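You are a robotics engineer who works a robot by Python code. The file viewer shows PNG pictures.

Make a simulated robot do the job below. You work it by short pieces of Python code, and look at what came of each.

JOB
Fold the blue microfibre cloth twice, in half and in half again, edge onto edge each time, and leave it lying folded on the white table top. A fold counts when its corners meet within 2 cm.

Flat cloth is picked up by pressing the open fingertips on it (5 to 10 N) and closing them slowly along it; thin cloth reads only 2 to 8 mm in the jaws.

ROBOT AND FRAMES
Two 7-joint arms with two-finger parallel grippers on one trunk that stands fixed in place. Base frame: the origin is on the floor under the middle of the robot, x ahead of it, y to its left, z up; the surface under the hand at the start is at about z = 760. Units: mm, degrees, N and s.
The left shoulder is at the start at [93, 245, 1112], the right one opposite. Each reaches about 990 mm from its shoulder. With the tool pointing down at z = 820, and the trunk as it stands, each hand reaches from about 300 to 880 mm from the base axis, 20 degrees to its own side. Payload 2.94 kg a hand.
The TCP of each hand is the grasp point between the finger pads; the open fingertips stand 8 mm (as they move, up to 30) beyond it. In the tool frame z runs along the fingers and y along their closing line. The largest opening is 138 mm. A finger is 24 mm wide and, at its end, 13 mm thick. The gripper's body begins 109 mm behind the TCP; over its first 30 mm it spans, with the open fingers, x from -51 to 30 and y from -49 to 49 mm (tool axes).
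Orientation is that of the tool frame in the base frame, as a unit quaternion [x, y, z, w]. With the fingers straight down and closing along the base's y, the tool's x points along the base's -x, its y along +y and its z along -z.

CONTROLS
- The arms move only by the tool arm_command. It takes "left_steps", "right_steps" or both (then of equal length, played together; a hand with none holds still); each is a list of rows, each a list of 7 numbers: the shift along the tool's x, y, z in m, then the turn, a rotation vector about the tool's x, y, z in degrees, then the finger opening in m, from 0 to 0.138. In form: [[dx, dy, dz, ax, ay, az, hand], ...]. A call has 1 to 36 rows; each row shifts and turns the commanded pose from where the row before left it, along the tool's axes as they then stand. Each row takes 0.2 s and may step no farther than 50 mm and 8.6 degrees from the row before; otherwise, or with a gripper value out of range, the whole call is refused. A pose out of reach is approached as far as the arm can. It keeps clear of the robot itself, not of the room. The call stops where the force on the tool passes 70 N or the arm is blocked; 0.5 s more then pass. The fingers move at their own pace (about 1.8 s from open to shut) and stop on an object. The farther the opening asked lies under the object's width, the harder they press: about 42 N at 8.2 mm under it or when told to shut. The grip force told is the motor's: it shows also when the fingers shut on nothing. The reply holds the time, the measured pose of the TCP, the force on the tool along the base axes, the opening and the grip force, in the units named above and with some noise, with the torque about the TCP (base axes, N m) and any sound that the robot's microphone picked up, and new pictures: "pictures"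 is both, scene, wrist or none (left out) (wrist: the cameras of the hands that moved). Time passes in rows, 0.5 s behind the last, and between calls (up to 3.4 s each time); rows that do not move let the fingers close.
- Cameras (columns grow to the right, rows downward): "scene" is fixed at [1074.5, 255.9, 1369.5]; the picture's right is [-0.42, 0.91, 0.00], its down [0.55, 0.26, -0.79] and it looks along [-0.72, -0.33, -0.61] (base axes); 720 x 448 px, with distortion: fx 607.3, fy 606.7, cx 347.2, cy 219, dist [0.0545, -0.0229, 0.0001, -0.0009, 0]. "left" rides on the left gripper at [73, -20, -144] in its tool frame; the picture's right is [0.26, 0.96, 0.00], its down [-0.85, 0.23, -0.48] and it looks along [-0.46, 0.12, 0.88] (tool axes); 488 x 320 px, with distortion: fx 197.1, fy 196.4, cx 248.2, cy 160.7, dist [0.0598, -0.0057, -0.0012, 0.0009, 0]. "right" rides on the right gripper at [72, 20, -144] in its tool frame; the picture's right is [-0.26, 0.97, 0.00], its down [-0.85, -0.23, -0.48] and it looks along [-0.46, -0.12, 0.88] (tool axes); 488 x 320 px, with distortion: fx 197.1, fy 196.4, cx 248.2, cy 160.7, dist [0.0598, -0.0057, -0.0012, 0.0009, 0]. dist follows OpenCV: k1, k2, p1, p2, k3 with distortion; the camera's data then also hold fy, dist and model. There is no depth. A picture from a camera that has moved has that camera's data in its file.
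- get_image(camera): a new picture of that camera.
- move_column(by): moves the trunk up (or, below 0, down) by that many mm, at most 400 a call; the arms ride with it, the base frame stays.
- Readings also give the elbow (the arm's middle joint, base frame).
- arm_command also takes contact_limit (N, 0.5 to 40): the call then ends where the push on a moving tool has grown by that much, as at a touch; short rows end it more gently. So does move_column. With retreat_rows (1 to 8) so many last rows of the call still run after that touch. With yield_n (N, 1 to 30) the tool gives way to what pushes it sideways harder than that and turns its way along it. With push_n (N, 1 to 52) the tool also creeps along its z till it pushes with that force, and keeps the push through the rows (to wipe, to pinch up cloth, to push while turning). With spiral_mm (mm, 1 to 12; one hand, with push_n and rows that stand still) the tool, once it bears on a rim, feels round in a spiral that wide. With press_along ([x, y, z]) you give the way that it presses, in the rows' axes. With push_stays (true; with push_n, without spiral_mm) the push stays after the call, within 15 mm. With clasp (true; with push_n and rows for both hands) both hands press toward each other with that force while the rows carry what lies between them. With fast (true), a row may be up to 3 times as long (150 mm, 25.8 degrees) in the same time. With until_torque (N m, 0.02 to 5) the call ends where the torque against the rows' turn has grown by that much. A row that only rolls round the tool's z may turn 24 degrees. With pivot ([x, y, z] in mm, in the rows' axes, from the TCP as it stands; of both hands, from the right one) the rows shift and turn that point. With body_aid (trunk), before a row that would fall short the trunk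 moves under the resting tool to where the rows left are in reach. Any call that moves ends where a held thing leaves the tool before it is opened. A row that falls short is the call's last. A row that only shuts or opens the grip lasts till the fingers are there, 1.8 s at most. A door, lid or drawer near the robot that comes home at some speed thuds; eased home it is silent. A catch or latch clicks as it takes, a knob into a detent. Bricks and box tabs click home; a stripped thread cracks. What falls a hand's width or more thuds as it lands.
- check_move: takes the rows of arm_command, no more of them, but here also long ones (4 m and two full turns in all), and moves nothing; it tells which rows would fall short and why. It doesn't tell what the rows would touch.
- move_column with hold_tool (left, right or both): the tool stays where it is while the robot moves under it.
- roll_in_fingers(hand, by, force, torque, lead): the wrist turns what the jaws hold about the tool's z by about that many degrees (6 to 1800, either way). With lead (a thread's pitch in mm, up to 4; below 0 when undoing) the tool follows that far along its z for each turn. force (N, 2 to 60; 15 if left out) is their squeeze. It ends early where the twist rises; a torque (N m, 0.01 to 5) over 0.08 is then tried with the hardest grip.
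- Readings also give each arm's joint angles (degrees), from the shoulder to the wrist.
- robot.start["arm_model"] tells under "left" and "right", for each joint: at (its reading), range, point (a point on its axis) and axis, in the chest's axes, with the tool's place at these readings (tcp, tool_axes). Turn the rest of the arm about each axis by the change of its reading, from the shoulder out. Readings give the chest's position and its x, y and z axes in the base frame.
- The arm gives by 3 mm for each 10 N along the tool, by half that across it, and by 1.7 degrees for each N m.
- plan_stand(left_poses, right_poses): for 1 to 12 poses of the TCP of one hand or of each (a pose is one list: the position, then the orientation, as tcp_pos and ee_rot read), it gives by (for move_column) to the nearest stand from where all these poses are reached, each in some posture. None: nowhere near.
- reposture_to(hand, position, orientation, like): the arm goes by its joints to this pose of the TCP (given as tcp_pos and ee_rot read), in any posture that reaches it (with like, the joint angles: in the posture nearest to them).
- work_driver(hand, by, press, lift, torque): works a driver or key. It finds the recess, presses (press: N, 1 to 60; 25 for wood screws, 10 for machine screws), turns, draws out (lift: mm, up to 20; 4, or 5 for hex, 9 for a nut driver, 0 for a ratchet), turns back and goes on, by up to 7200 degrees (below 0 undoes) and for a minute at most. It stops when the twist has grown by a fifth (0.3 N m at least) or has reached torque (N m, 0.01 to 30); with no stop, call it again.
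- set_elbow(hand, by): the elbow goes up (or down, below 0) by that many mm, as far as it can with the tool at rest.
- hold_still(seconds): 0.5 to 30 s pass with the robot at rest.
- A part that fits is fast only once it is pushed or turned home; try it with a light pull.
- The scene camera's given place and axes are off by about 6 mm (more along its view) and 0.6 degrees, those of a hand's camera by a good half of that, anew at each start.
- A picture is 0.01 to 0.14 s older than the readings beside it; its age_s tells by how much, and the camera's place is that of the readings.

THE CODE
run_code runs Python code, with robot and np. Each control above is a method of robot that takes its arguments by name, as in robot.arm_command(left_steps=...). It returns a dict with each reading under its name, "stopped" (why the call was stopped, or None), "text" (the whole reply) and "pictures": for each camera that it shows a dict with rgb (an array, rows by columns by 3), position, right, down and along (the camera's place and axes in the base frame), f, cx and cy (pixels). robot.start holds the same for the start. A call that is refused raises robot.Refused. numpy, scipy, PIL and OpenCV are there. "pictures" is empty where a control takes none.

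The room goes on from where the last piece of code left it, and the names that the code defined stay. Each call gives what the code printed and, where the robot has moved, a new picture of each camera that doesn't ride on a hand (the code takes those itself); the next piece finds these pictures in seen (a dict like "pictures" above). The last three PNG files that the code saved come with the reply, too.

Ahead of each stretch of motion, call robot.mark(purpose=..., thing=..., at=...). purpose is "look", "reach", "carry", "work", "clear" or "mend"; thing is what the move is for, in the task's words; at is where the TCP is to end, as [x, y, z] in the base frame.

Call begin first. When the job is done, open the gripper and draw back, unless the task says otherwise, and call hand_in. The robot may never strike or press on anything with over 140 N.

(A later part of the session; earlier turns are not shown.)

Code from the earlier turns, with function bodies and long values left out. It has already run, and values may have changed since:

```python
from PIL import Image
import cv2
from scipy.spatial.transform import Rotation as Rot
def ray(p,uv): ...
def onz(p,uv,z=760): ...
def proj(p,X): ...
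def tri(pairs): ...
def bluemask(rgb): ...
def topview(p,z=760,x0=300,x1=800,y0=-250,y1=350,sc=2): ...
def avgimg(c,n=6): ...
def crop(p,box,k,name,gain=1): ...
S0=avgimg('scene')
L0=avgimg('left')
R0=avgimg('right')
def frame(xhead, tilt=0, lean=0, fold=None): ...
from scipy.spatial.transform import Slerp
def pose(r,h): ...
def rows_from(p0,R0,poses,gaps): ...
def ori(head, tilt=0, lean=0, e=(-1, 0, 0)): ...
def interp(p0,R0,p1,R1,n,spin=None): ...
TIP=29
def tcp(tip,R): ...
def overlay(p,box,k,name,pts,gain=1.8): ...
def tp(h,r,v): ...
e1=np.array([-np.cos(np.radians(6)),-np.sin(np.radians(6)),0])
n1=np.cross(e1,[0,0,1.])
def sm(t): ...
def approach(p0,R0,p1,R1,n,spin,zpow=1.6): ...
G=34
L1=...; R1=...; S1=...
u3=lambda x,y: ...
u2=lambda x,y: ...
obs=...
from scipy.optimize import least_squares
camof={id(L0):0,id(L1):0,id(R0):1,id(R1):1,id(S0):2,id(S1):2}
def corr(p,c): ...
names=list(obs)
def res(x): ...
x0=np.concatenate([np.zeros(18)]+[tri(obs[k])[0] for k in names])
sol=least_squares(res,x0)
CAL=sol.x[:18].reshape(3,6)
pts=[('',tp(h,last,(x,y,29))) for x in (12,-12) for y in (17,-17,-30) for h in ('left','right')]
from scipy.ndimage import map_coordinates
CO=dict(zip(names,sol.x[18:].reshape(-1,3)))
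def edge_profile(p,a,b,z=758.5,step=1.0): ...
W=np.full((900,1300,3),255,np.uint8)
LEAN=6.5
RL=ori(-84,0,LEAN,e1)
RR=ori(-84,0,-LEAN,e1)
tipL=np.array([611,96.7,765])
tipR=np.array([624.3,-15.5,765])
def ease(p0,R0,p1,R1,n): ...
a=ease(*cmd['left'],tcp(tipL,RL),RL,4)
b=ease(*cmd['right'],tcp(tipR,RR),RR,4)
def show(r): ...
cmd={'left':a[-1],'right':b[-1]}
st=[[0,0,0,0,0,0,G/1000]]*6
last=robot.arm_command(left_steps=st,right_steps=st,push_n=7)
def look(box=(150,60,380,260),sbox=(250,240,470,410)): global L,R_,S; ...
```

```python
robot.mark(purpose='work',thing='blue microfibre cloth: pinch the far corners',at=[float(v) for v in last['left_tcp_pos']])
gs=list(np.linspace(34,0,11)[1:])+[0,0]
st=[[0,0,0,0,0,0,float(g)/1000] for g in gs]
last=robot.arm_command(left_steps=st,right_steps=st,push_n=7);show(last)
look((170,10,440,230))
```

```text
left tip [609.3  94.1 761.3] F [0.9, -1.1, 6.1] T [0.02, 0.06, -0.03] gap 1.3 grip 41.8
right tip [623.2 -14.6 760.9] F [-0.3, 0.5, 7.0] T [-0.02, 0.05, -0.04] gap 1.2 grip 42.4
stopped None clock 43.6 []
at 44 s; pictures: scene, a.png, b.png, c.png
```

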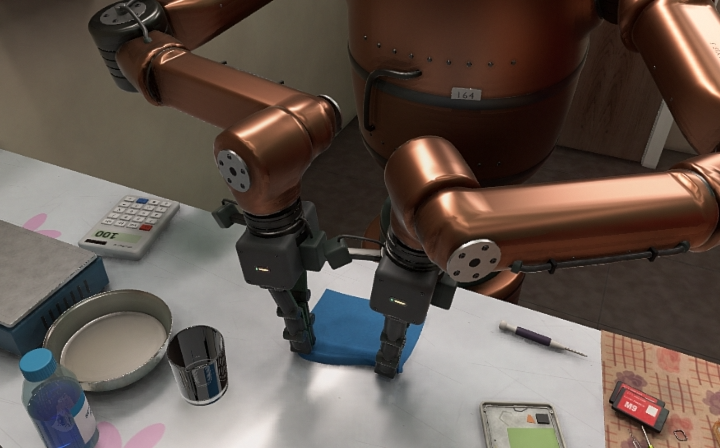

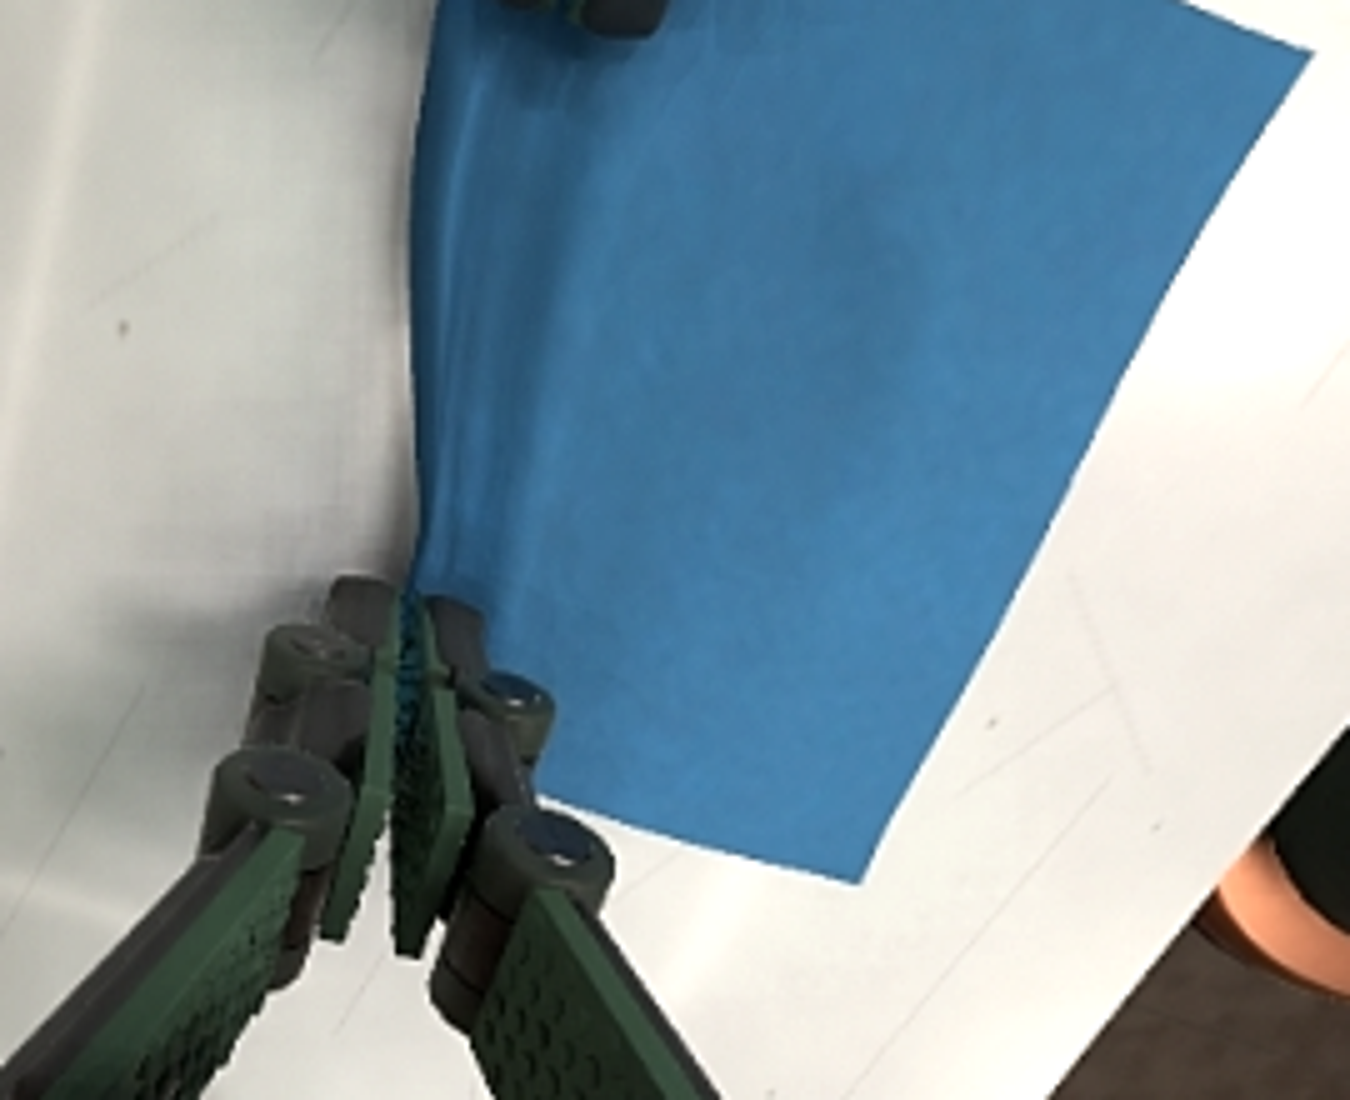

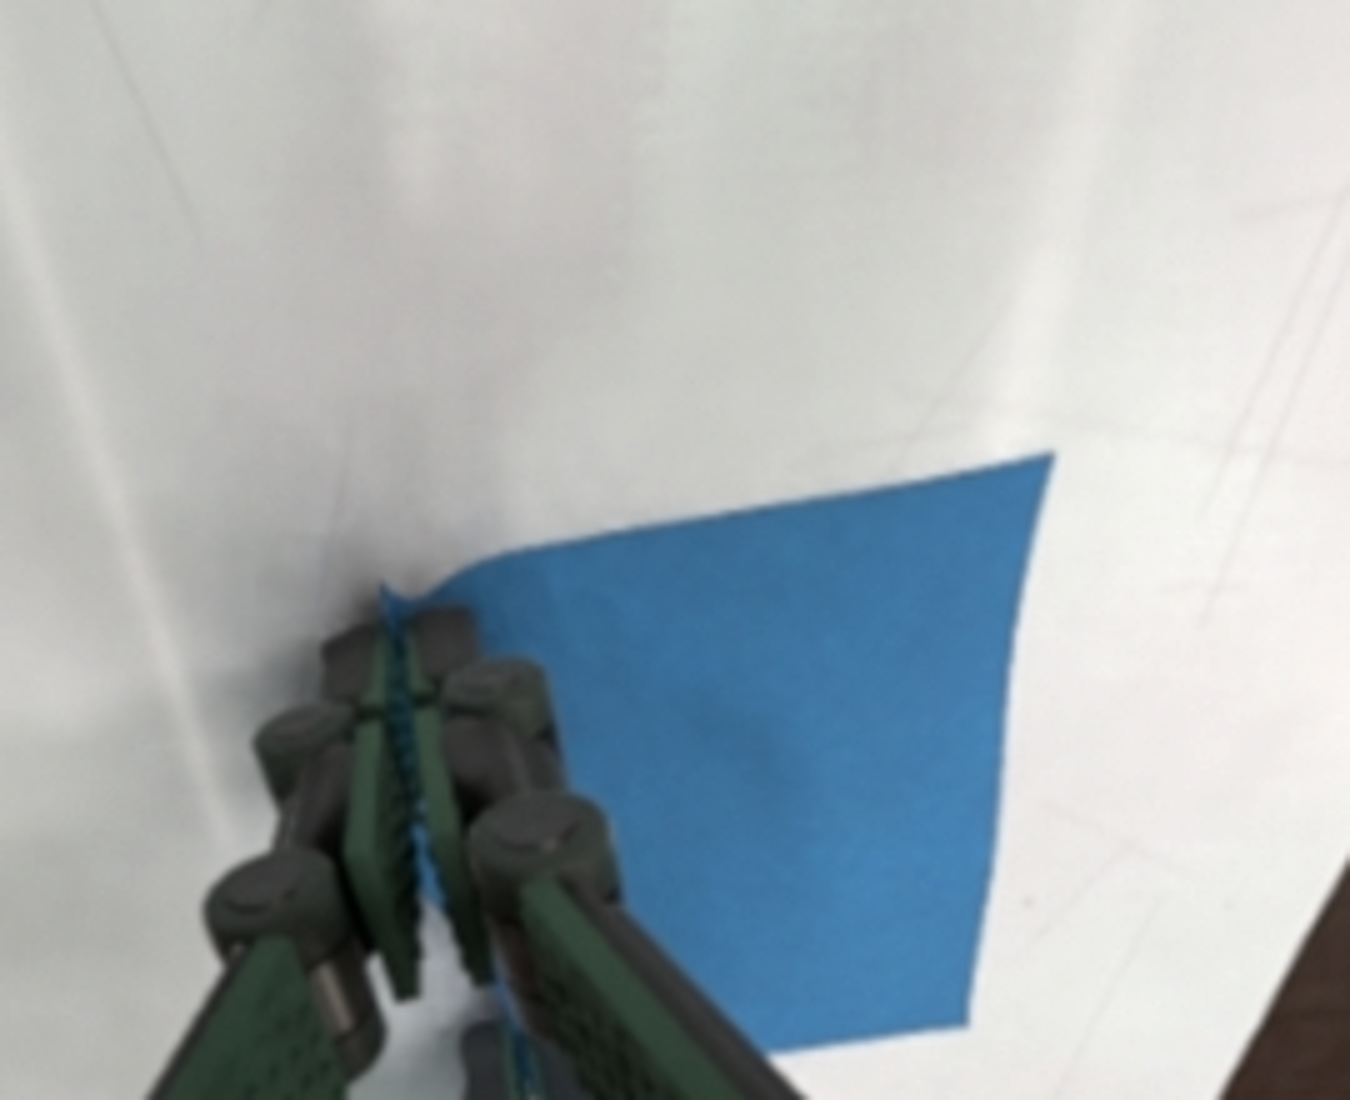

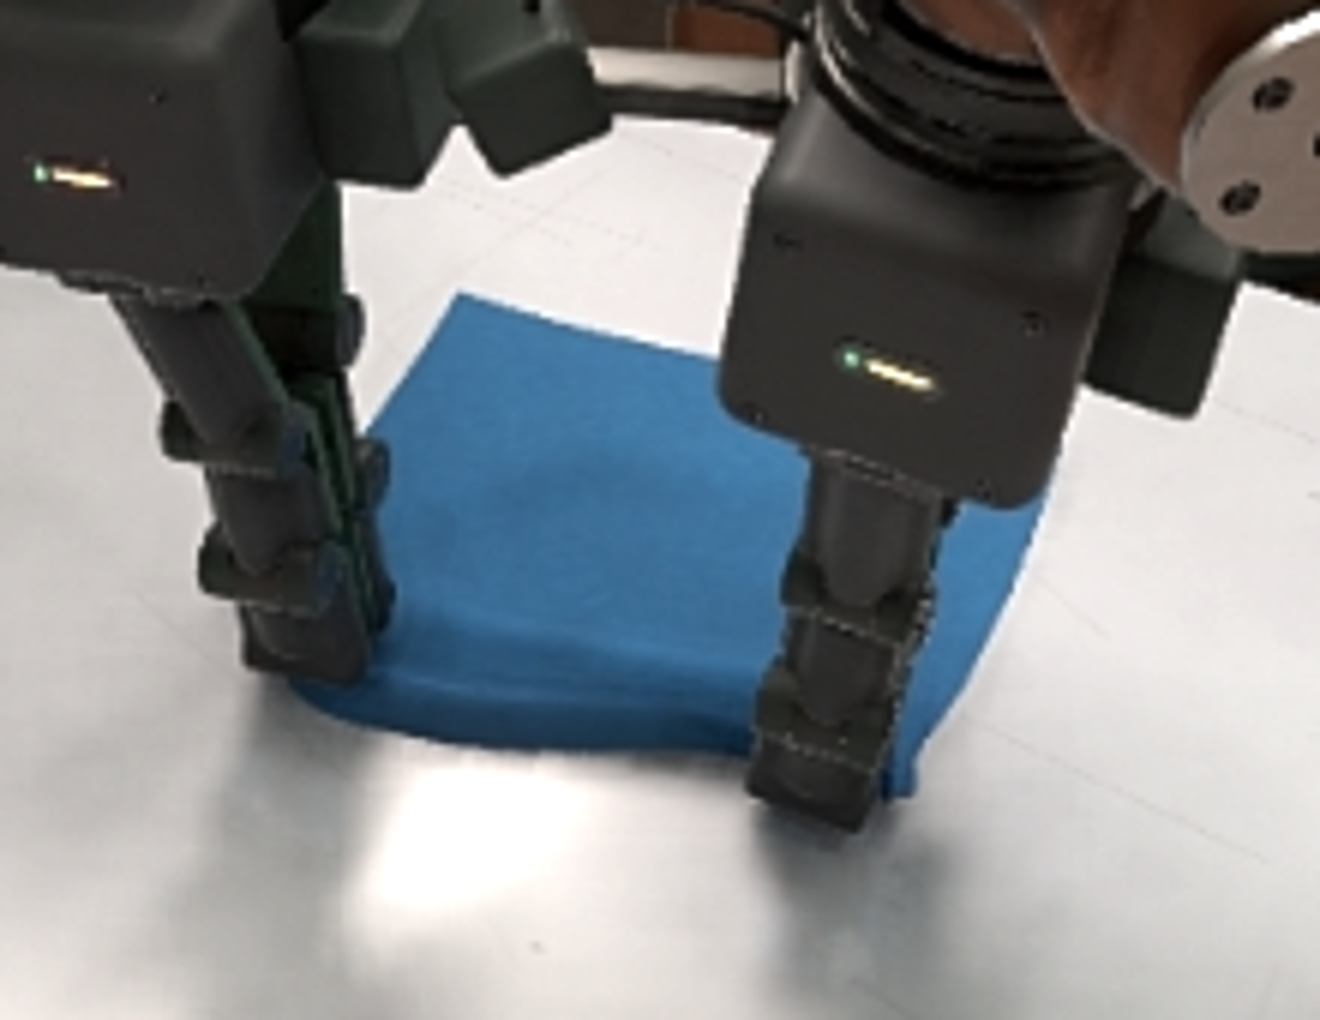

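```python
def cL(p):return corr(p,CAL[0])
def cR(p):return corr(p,CAL[1])
def cS(p):return corr(p,CAL[2])
uh=lambda x,y,box=(170,10),k=5:np.array([box[0]+x/k-.5,box[1]+y/k-.5])
us=lambda x,y:uh(x,y,(250,240),6)
A1=tri([(cL(L),uh(1314,51)),(cR(R_),uh(1055,452)),(cS(S),us(460,292))]);B1=tri([(cL(L),uh(860,885)),(cR(R_),uh(969,1026))]);print(A1,B1)
print(onz(cL(L),[uh(1314,51),uh(860,885)],760),onz(cR(R_),[uh(1055,452),uh(969,1026)],760),onz(cS(S),[us(460,292)],760))
tl=tp('left',last,(0,0,TIP));tr=tp('right',last,(0,0,TIP))
for nm,t,c in (('L',tl,B1[0]),('R',tr,A1[0])): print(nm,'s',(c-t)@e1,'lat',(t-c)@n1)
print(np.degrees(np.arctan2(*(B1[0]-A1[0])[1::-1])))
print(last['left_ee_rot'],last['right_ee_rot'],RL.as_quat().round(3).tolist(),RR.as_quat().round(3).tolist())
```

```text
(array([512.1, -38.5, 759.4]), [array([0.2, 0.5]), array([-1.7, -0.3]), array([ 0.2, -0.6])]) (array([499.1, 109.3, 759.2]), [array([0.3, 0.2]), array([-0.4, -0.1])])
[[512.8 -38.4 760. ]
 [500.1 109.  760. ]] [[511.  -38.3 760. ]
 [499.2 108.5 760. ]] [[513.8 -37.9 760. ]]
L s 108.06798960147474 lat -26.656260380393988
R s 113.01996070499042 lat 12.153733079573353
95.02358407378175
[0.74, -0.67, 0.044, 0.04] [0.743, -0.667, -0.043, -0.04] [0.742, -0.668, 0.042, 0.038] [0.742, -0.668, -0.042, -0.038]
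at 44 s; pictures: none, as the robot has not moved
```

```python
from scipy.interpolate import CubicSpline
ZT=759.5
A1p,B1p=A1[0].copy(),B1[0].copy()
f1=np.array([np.cos(np.radians(5)),np.sin(np.radians(5)),0]);g1=np.array([-f1[1],f1[0],0])
def arc(keys,n):
    keys=np.array(keys,float);d=np.r_[0,np.cumsum(np.linalg.norm(np.diff(keys[:,:2],axis=0),axis=1))]
    cs=CubicSpline(d/d[-1],keys);t=np.arange(1,n+1)/n
    return cs(0.6*t+0.4*sm(t))
# progress along fold, height of tip, tilt
keys=[(0,2,0),(4,16,3),(14,31,11),(27,40,21),(42,42,32),(56,36,42),(66,26,48)]
K=arc(keys,14);a=[];b=[]
for d,h,T in K:
    w=d/73
    for lst,t0,ln,dd,lat in ((a,tl,LEAN,71.5,4.5),(b,tr,-LEAN,77,2.5)):
        R=ori(-84,T,ln,e1);tip=t0-f1*dd*w+g1*lat*w;tip[2]=ZT+h
        lst.append((tcp(tip,R),R))
ra=rows_from(*pose(last,'left'),a,[0]*14);rb=rows_from(*pose(last,'right'),b,[0]*14)
c=robot.check_move(left_steps=ra,right_steps=rb);print(c['text'],max(np.linalg.norm(r[3:6]) for r in ra+rb))
def look(box=(170,10,440,230),sbox=(250,240,470,410),hands=('left','right'),k=5):
    global L,R_,S
    if 'left' in hands: L=last['pictures'].get('left') or robot.get_image(camera='left')['pictures']['left'];crop(L,box,k,'a.png',1.3)
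    if 'right' in hands: R_=last['pictures'].get('right') or robot.get_image(camera='right')['pictures']['right'];crop(R_,box,k,'b.png',1.4)
    S=last['pictures'].get('scene') or robot.get_image(camera='scene')['pictures']['scene'];crop(S,sbox,6,'c.png',1.2)
if 'every row' in c['text']:
    robot.mark(purpose='work',thing='blue microfibre cloth: first fold',at=[float(v) for v in a[-1][0]])
    last=robot.arm_command(left_steps=ra,right_steps=rb,pictures='both');show(last);print(a[-1][0],b[-1][0],last['left_tcp_pos'],last['right_tcp_pos'])
    cmd={'left':a[-1],'right':b[-1]}
    look((110,10,380,230))
```

```text
every row is in reach 5.702701128264947
left tip [545.5  92.6 780.9] F [1.0, -1.5, 0.6] T [-0.03, -0.01, 0.0] gap 1.3 grip 41.8
right tip [552.2 -18.1 780.8] F [0.5, 2.2, -0.5] T [0.05, 0.02, 0.02] gap 1.2 grip 41.7
stopped None clock 47.1 []
[522.9  93.5 804.8] [532.7 -23.9 804.8] [524.0, 93.3, 800.3] [531.4, -23.5, 800.2]
at 47 s; pictures: scene, a.png, b.png, c.png
```

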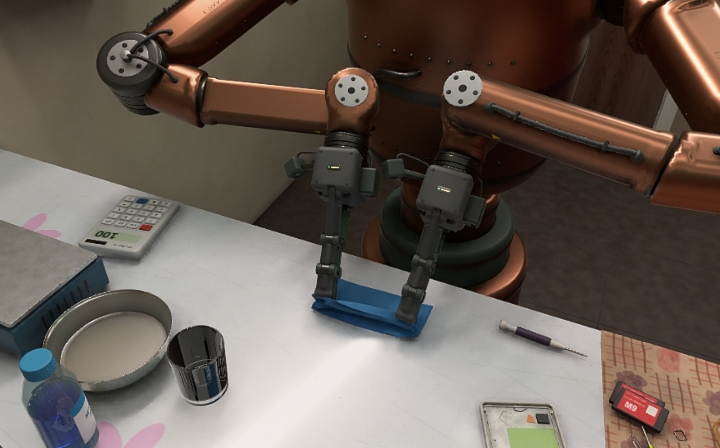

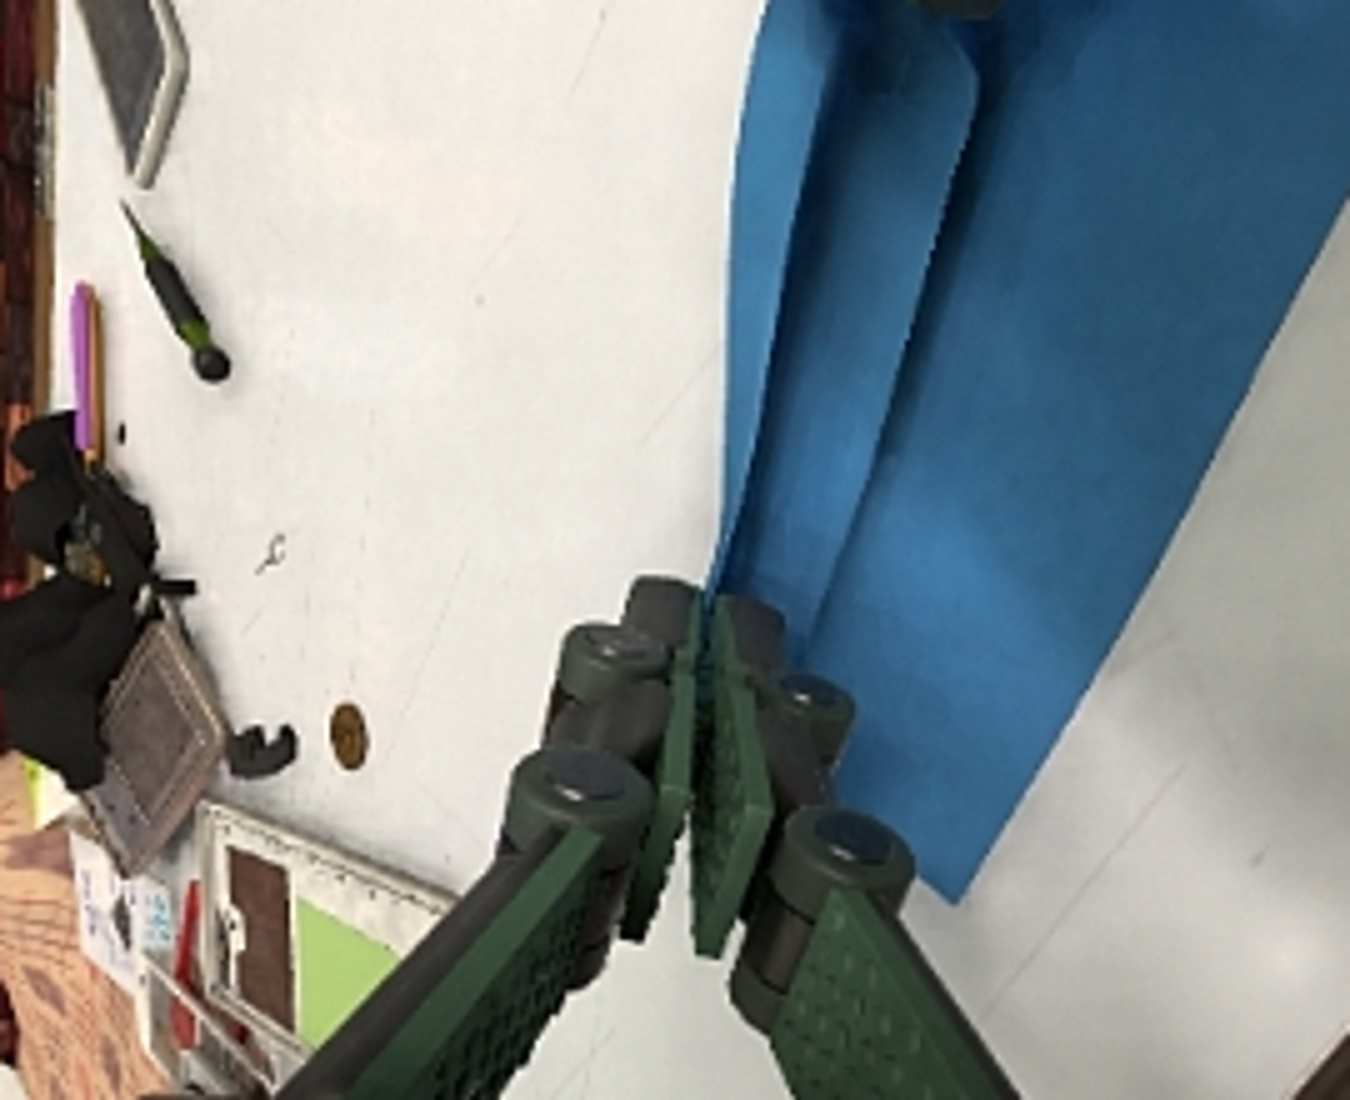

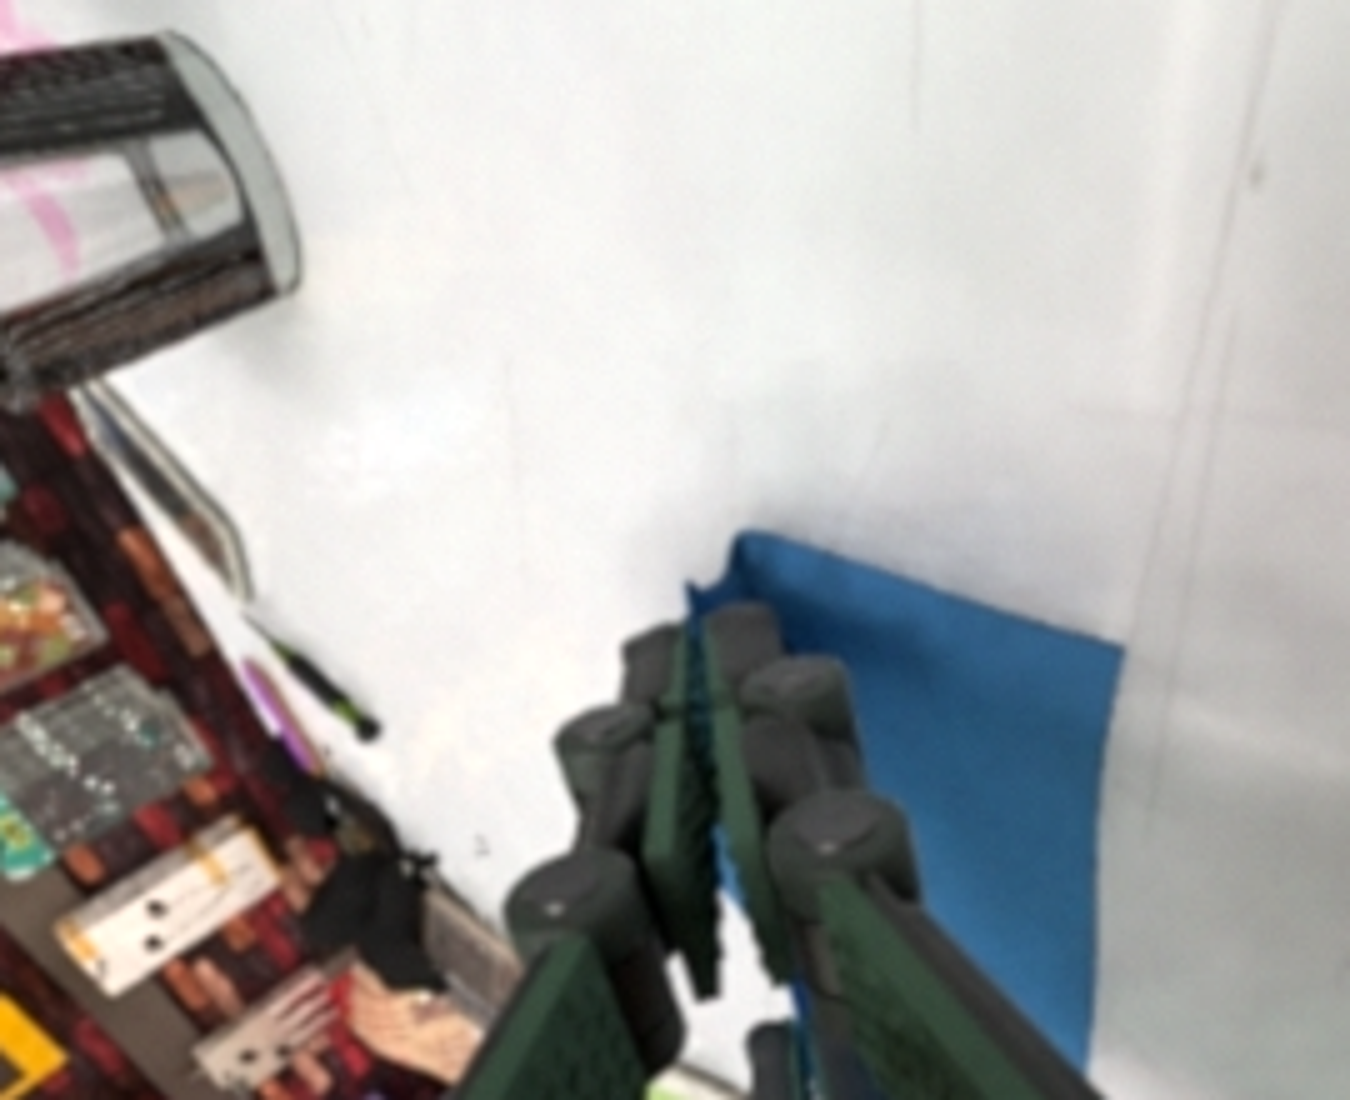

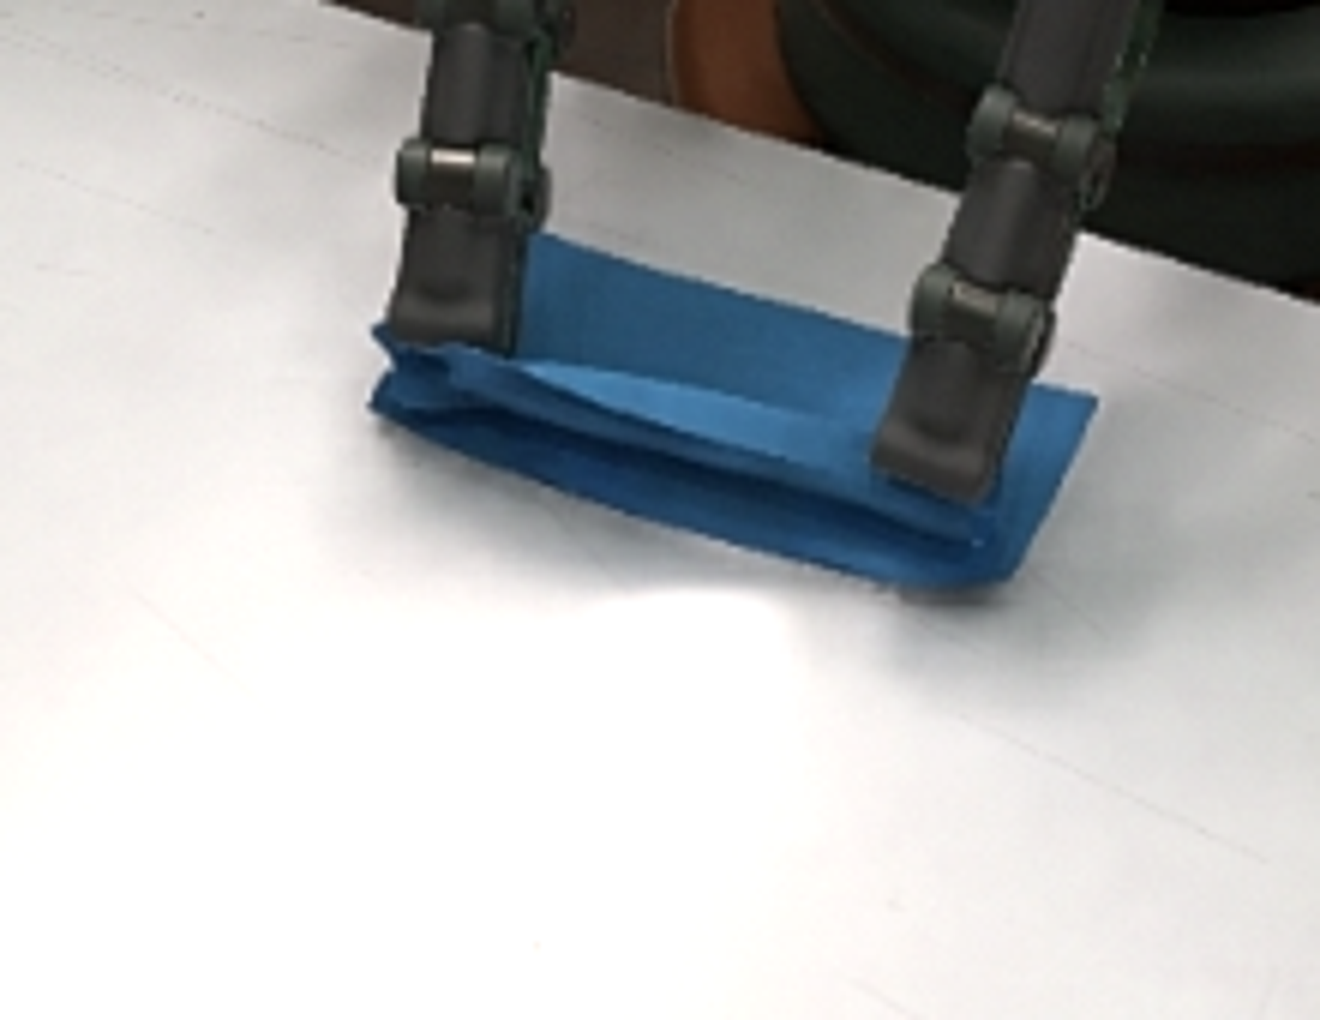

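```python
uh2=lambda x,y:uh(x,y,(110,10))
print('A',onz(cR(R_),[uh2(1125,648)],759.5),'B',tri([(cL(L),uh2(960,905)),(cS(S),us(1099,397))]))
print('D',tri([(cR(R_),uh2(688,581)),(cS(S),us(371,331))]))
print('foldR',tri([(cR(R_),uh2(742,533)),(cS(S),us(368,404))]))
print('notch',tri([(cR(R_),uh2(712,586)),(cS(S),us(391,358))]))
print('C?',onz(cS(S),[us(980,543)],775),'fold line',onz(cS(S),[us(1005,580),us(900,583),us(700,535),us(500,468)],762))
crop(S,(300,280,445,350),10,'c.png',1.8)
crop(R_,(220,95,300,175),12,'b.png',1.8)
crop(L,(200,0,380,200),6,'a.png',1.8)
```

```text
A [[484.4 -34.9 759.5]] B (array([483.8, 111. , 760.8]), [array([-0. , -0.2]), array([ 0.1, -0. ])])
D (array([552.9, -40. , 781.5]), [array([-0.2, -0.4]), array([ 0.3, -0. ])])
foldR (array([557.4, -39.1, 762.7]), [array([-0.2, -0.4]), array([ 0.4, -0. ])])
notch (array([553.6, -35.2, 775.5]), [array([ 0., -0.]), array([0.1, 0. ])])
C? [[549.6 104.8 775. ]] fold line [[545.9 110.  762. ]
 [556.3  89.7 762. ]
 [561.8  44.9 762. ]
 [562.3  -3.8 762. ]]
at 47 s; pictures: c.png, b.png, a.png
```

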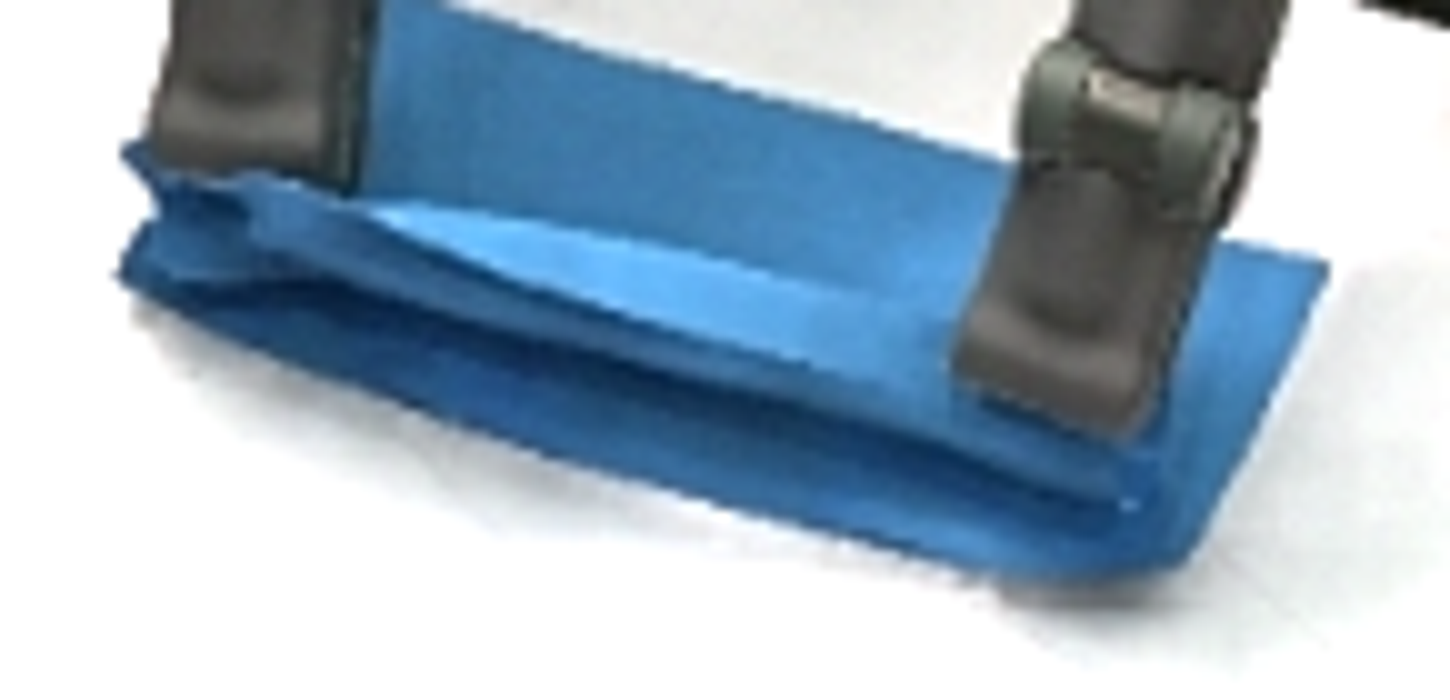

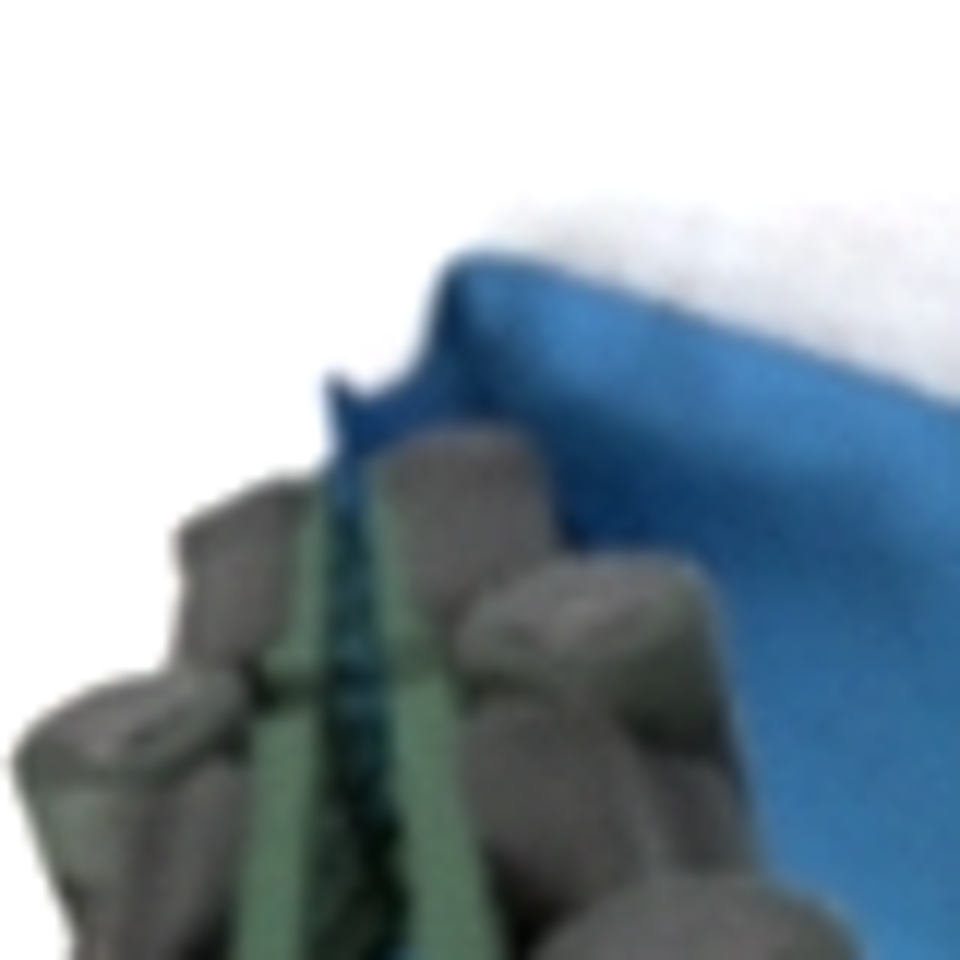

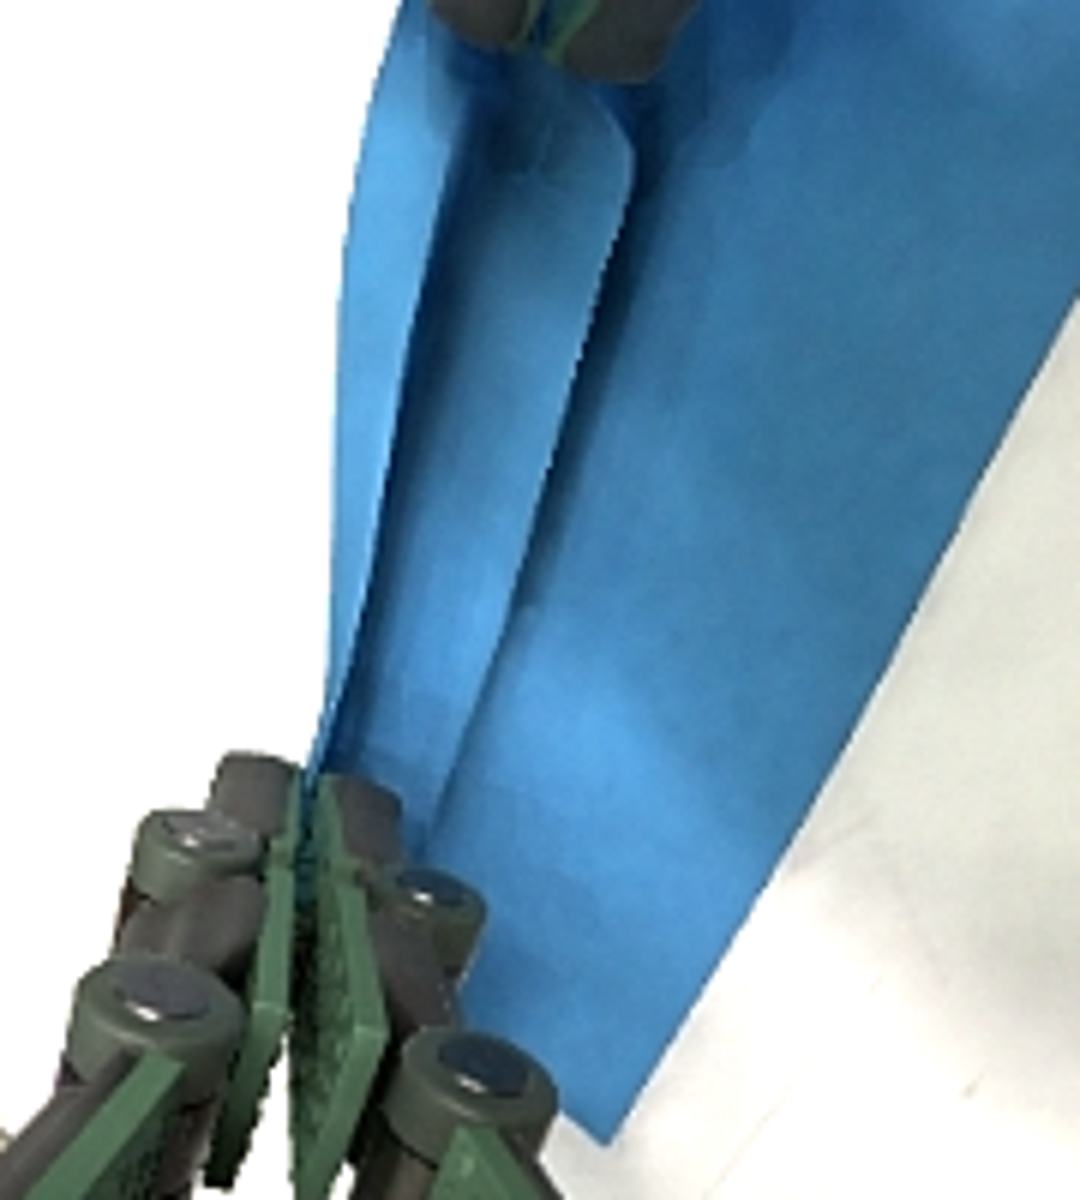

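```python
us10=lambda x,y:uh(x,y,(300,280),10); ul6=lambda x,y:uh(x,y,(200,0),6)
def match(pa,uva,pb,curve):
    # point of picture a against a polyline of picture b
    curve=np.array(curve);t=np.linspace(0,len(curve)-1,400);C=np.stack([np.interp(t,np.arange(len(curve)),curve[:,i]) for i in (0,1)],1)
    best=min(((np.abs(np.array(tri([(pa,uva),(pb,c)])[1])).sum(),i) for i,c in enumerate(C)))
    return tri([(pa,uva),(pb,C[best[1]])])[0],best[0]
Lk=[ul6(*p) for p in [(632,160),(600,290),(560,430),(520,570),(480,690),(430,840)]]
Lr=[ul6(*p) for p in [(470,100),(440,200),(410,350),(380,520),(350,670),(320,760)]]
Lh=[ul6(*p) for p in [(400,0),(365,130),(345,260),(335,450),(330,660),(310,760)]]
for nm,cur,pts in (('kink',Lk,[(450,205),(600,232),(750,272),(880,305)]),('ridge',Lr,[(450,245),(600,305),(750,355),(900,405)]),('hem',Lh,[(400,285),(550,335),(700,380),(850,430),(1000,490)])):
    for p in pts: print(nm,match(cS(S),us10(*p),cL(L),cur))
```

```text
kink (array([536. ,   1.3, 773.1]), np.float64(0.1))
kink (array([532.3,  22.1, 773.3]), np.float64(0.0))
kink (array([529.8,  43.1, 772.3]), np.float64(0.0))
kink (array([528.1,  61.3, 772.4]), np.float64(0.0))
ridge (array([553.3,   9.4, 784.9]), np.float64(0.0))
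ridge (array([551.9,  30.6, 781.5]), np.float64(0.0))
ridge (array([549.6,  51.1, 778.9]), np.float64(0.1))
ridge (array([548.1,  71.8, 777.2]), np.float64(0.1))
hem (array([565.5,   7.9, 788.2]), np.float64(0.1))
hem (array([562.3,  28. , 784.6]), np.float64(0.1))
hem (array([557.8,  47.6, 780.5]), np.float64(0.2))
hem (array([553.7,  67.1, 775.9]), np.float64(0.1))
hem (array([553.2,  85. , 772.3]), np.float64(5.199999999999999))
at 47 s; pictures: none, as the robot has not moved
```

```python
ex=np.array([-1.,0,0])
def two(x,h,T,head=-90,yl=92.3,yr=-17.3,dxl=0,dxr=0):
    e=np.array([-np.cos(np.radians(head+90)),-np.sin(np.radians(head+90)),0])
    Rl_=ori(head,T,LEAN,e);Rr_=ori(head,T,-LEAN,e)
    return (tcp([x+dxl,yl,ZT+h],Rl_),Rl_),(tcp([x+dxr,yr,ZT+h],Rr_),Rr_)
for T in (60,66,72,80):
    ps=[two(545,55,55,-88),two(520,45,T),two(498,18,T),two(470,40,T)]
    c=robot.check_move(left_steps=rows_from(*pose(last,'left'),[p[0] for p in ps],[0]*4),right_steps=rows_from(*pose(last,'right'),[p[1] for p in ps],[0]*4));print(T,c['text'][:500])
print(last['left_joint angles'],last['right_joint angles'])
```

```text
60 left hand would fall short: row 4 (row 4: the arm would meet the robot's body; short by 7.0 mm and 0.0 degrees; the last pose is in reach with the trunk moved by 50.0 mm; with body_aid the robot looks for a place from which the rows are in reach)
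right hand would fall short: row 4 (row 4: the arm would meet the robot's body; short by 15.0 mm and 0.0 degrees; the last pose is in reach with the trunk moved by 50.0 mm; with body_aid the robot looks for a place from which the rows are in reach)
66 left hand would fall short: row 4 (row 4: the arm would meet the robot's body; short by 15.0 mm and 0.0 degrees; another posture of the arm reaches the last pose; with body_aid the robot looks for a place from which the rows are in reach)
right hand would fall short: row 4 (row 4: the arm would meet the robot's body; short by 16.0 mm and 0.0 degrees; the last pose is in reach with the trunk moved by 50.0 mm; with body_aid the robot looks for a place from which the rows are in reach)
72 left hand would fall short: row 4 (row 4: the arm would meet the robot's body; short by 18.0 mm and 0.0 degrees; another posture of the arm reaches the last pose; with body_aid the robot looks for a place from which the rows are in reach)
right hand would fall short: row 4 (row 4: the arm would meet the robot's body; short by 19.0 mm and 0.0 degrees; the last pose is in reach with the trunk moved by 50.0 mm; with body_aid the robot looks for a place from which the rows are in reach)
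80 right hand would fall short: row 4 (row 4: the arm would meet the robot's body; short by 15.0 mm and 0.0 degrees; the last pose is in reach with the trunk moved by 50.0 mm; with body_aid the robot looks for a place from which the rows are in reach)
[67.2, 49.0, -67.9, 135.5, -156.0, 96.8, 5.7] [63.6, 43.8, -86.8, 137.0, 6.4, -90.3, 10.1]
at 47 s; pictures: scene
```

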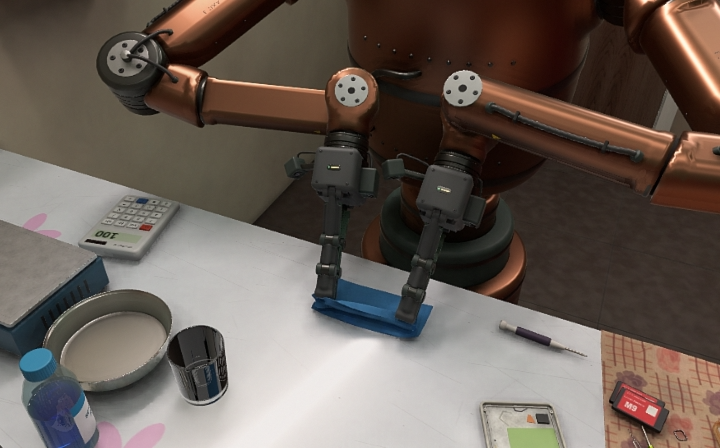

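```python
keys=[(547,21,48,-84),(557,39,49,-85.5),(582,53,50,-87),(616,57,50,-89)]
K=arc(keys,9)
ps=[two(x,h,T,hd,yl=92.5,yr=-17.0,dxl=-1.5,dxr=3.5) for x,h,T,hd in K]
a=[p[0] for p in ps];b=[p[1] for p in ps]
ra=rows_from(*pose(last,'left'),a,[0]*9);rb=rows_from(*pose(last,'right'),b,[0]*9)
c=robot.check_move(left_steps=ra,right_steps=rb);print(c['text'])
if 'every row' in c['text']:
    robot.mark(purpose='mend',thing='blue microfibre cloth: draw out the slack of the first fold',at=[float(v) for v in a[-1][0]])
    last=robot.arm_command(left_steps=ra,right_steps=rb,pictures='both');show(last);print(a[-1][0],b[-1][0],last['left_tcp_pos'],last['right_tcp_pos'])
    cmd={'left':a[-1],'right':b[-1]}
    look((190,20,460,260))
```

```text
every row is in reach
left tip [614.8  92.5 817.5] F [1.1, -1.5, -0.6] T [-0.01, 0.01, 0.04] gap 1.3 grip 41.1
right tip [619.7 -18.2 816.7] F [0.3, 1.4, -0.2] T [0.02, 0.03, 0.04] gap 1.2 grip 41.9
stopped None clock 49.4 []
[592.4  95.4 835. ] [597.5 -20.7 835. ] [592.6, 95.4, 835.9] [597.7, -21.8, 835.2]
at 49 s; pictures: scene, a.png, b.png, c.png
```

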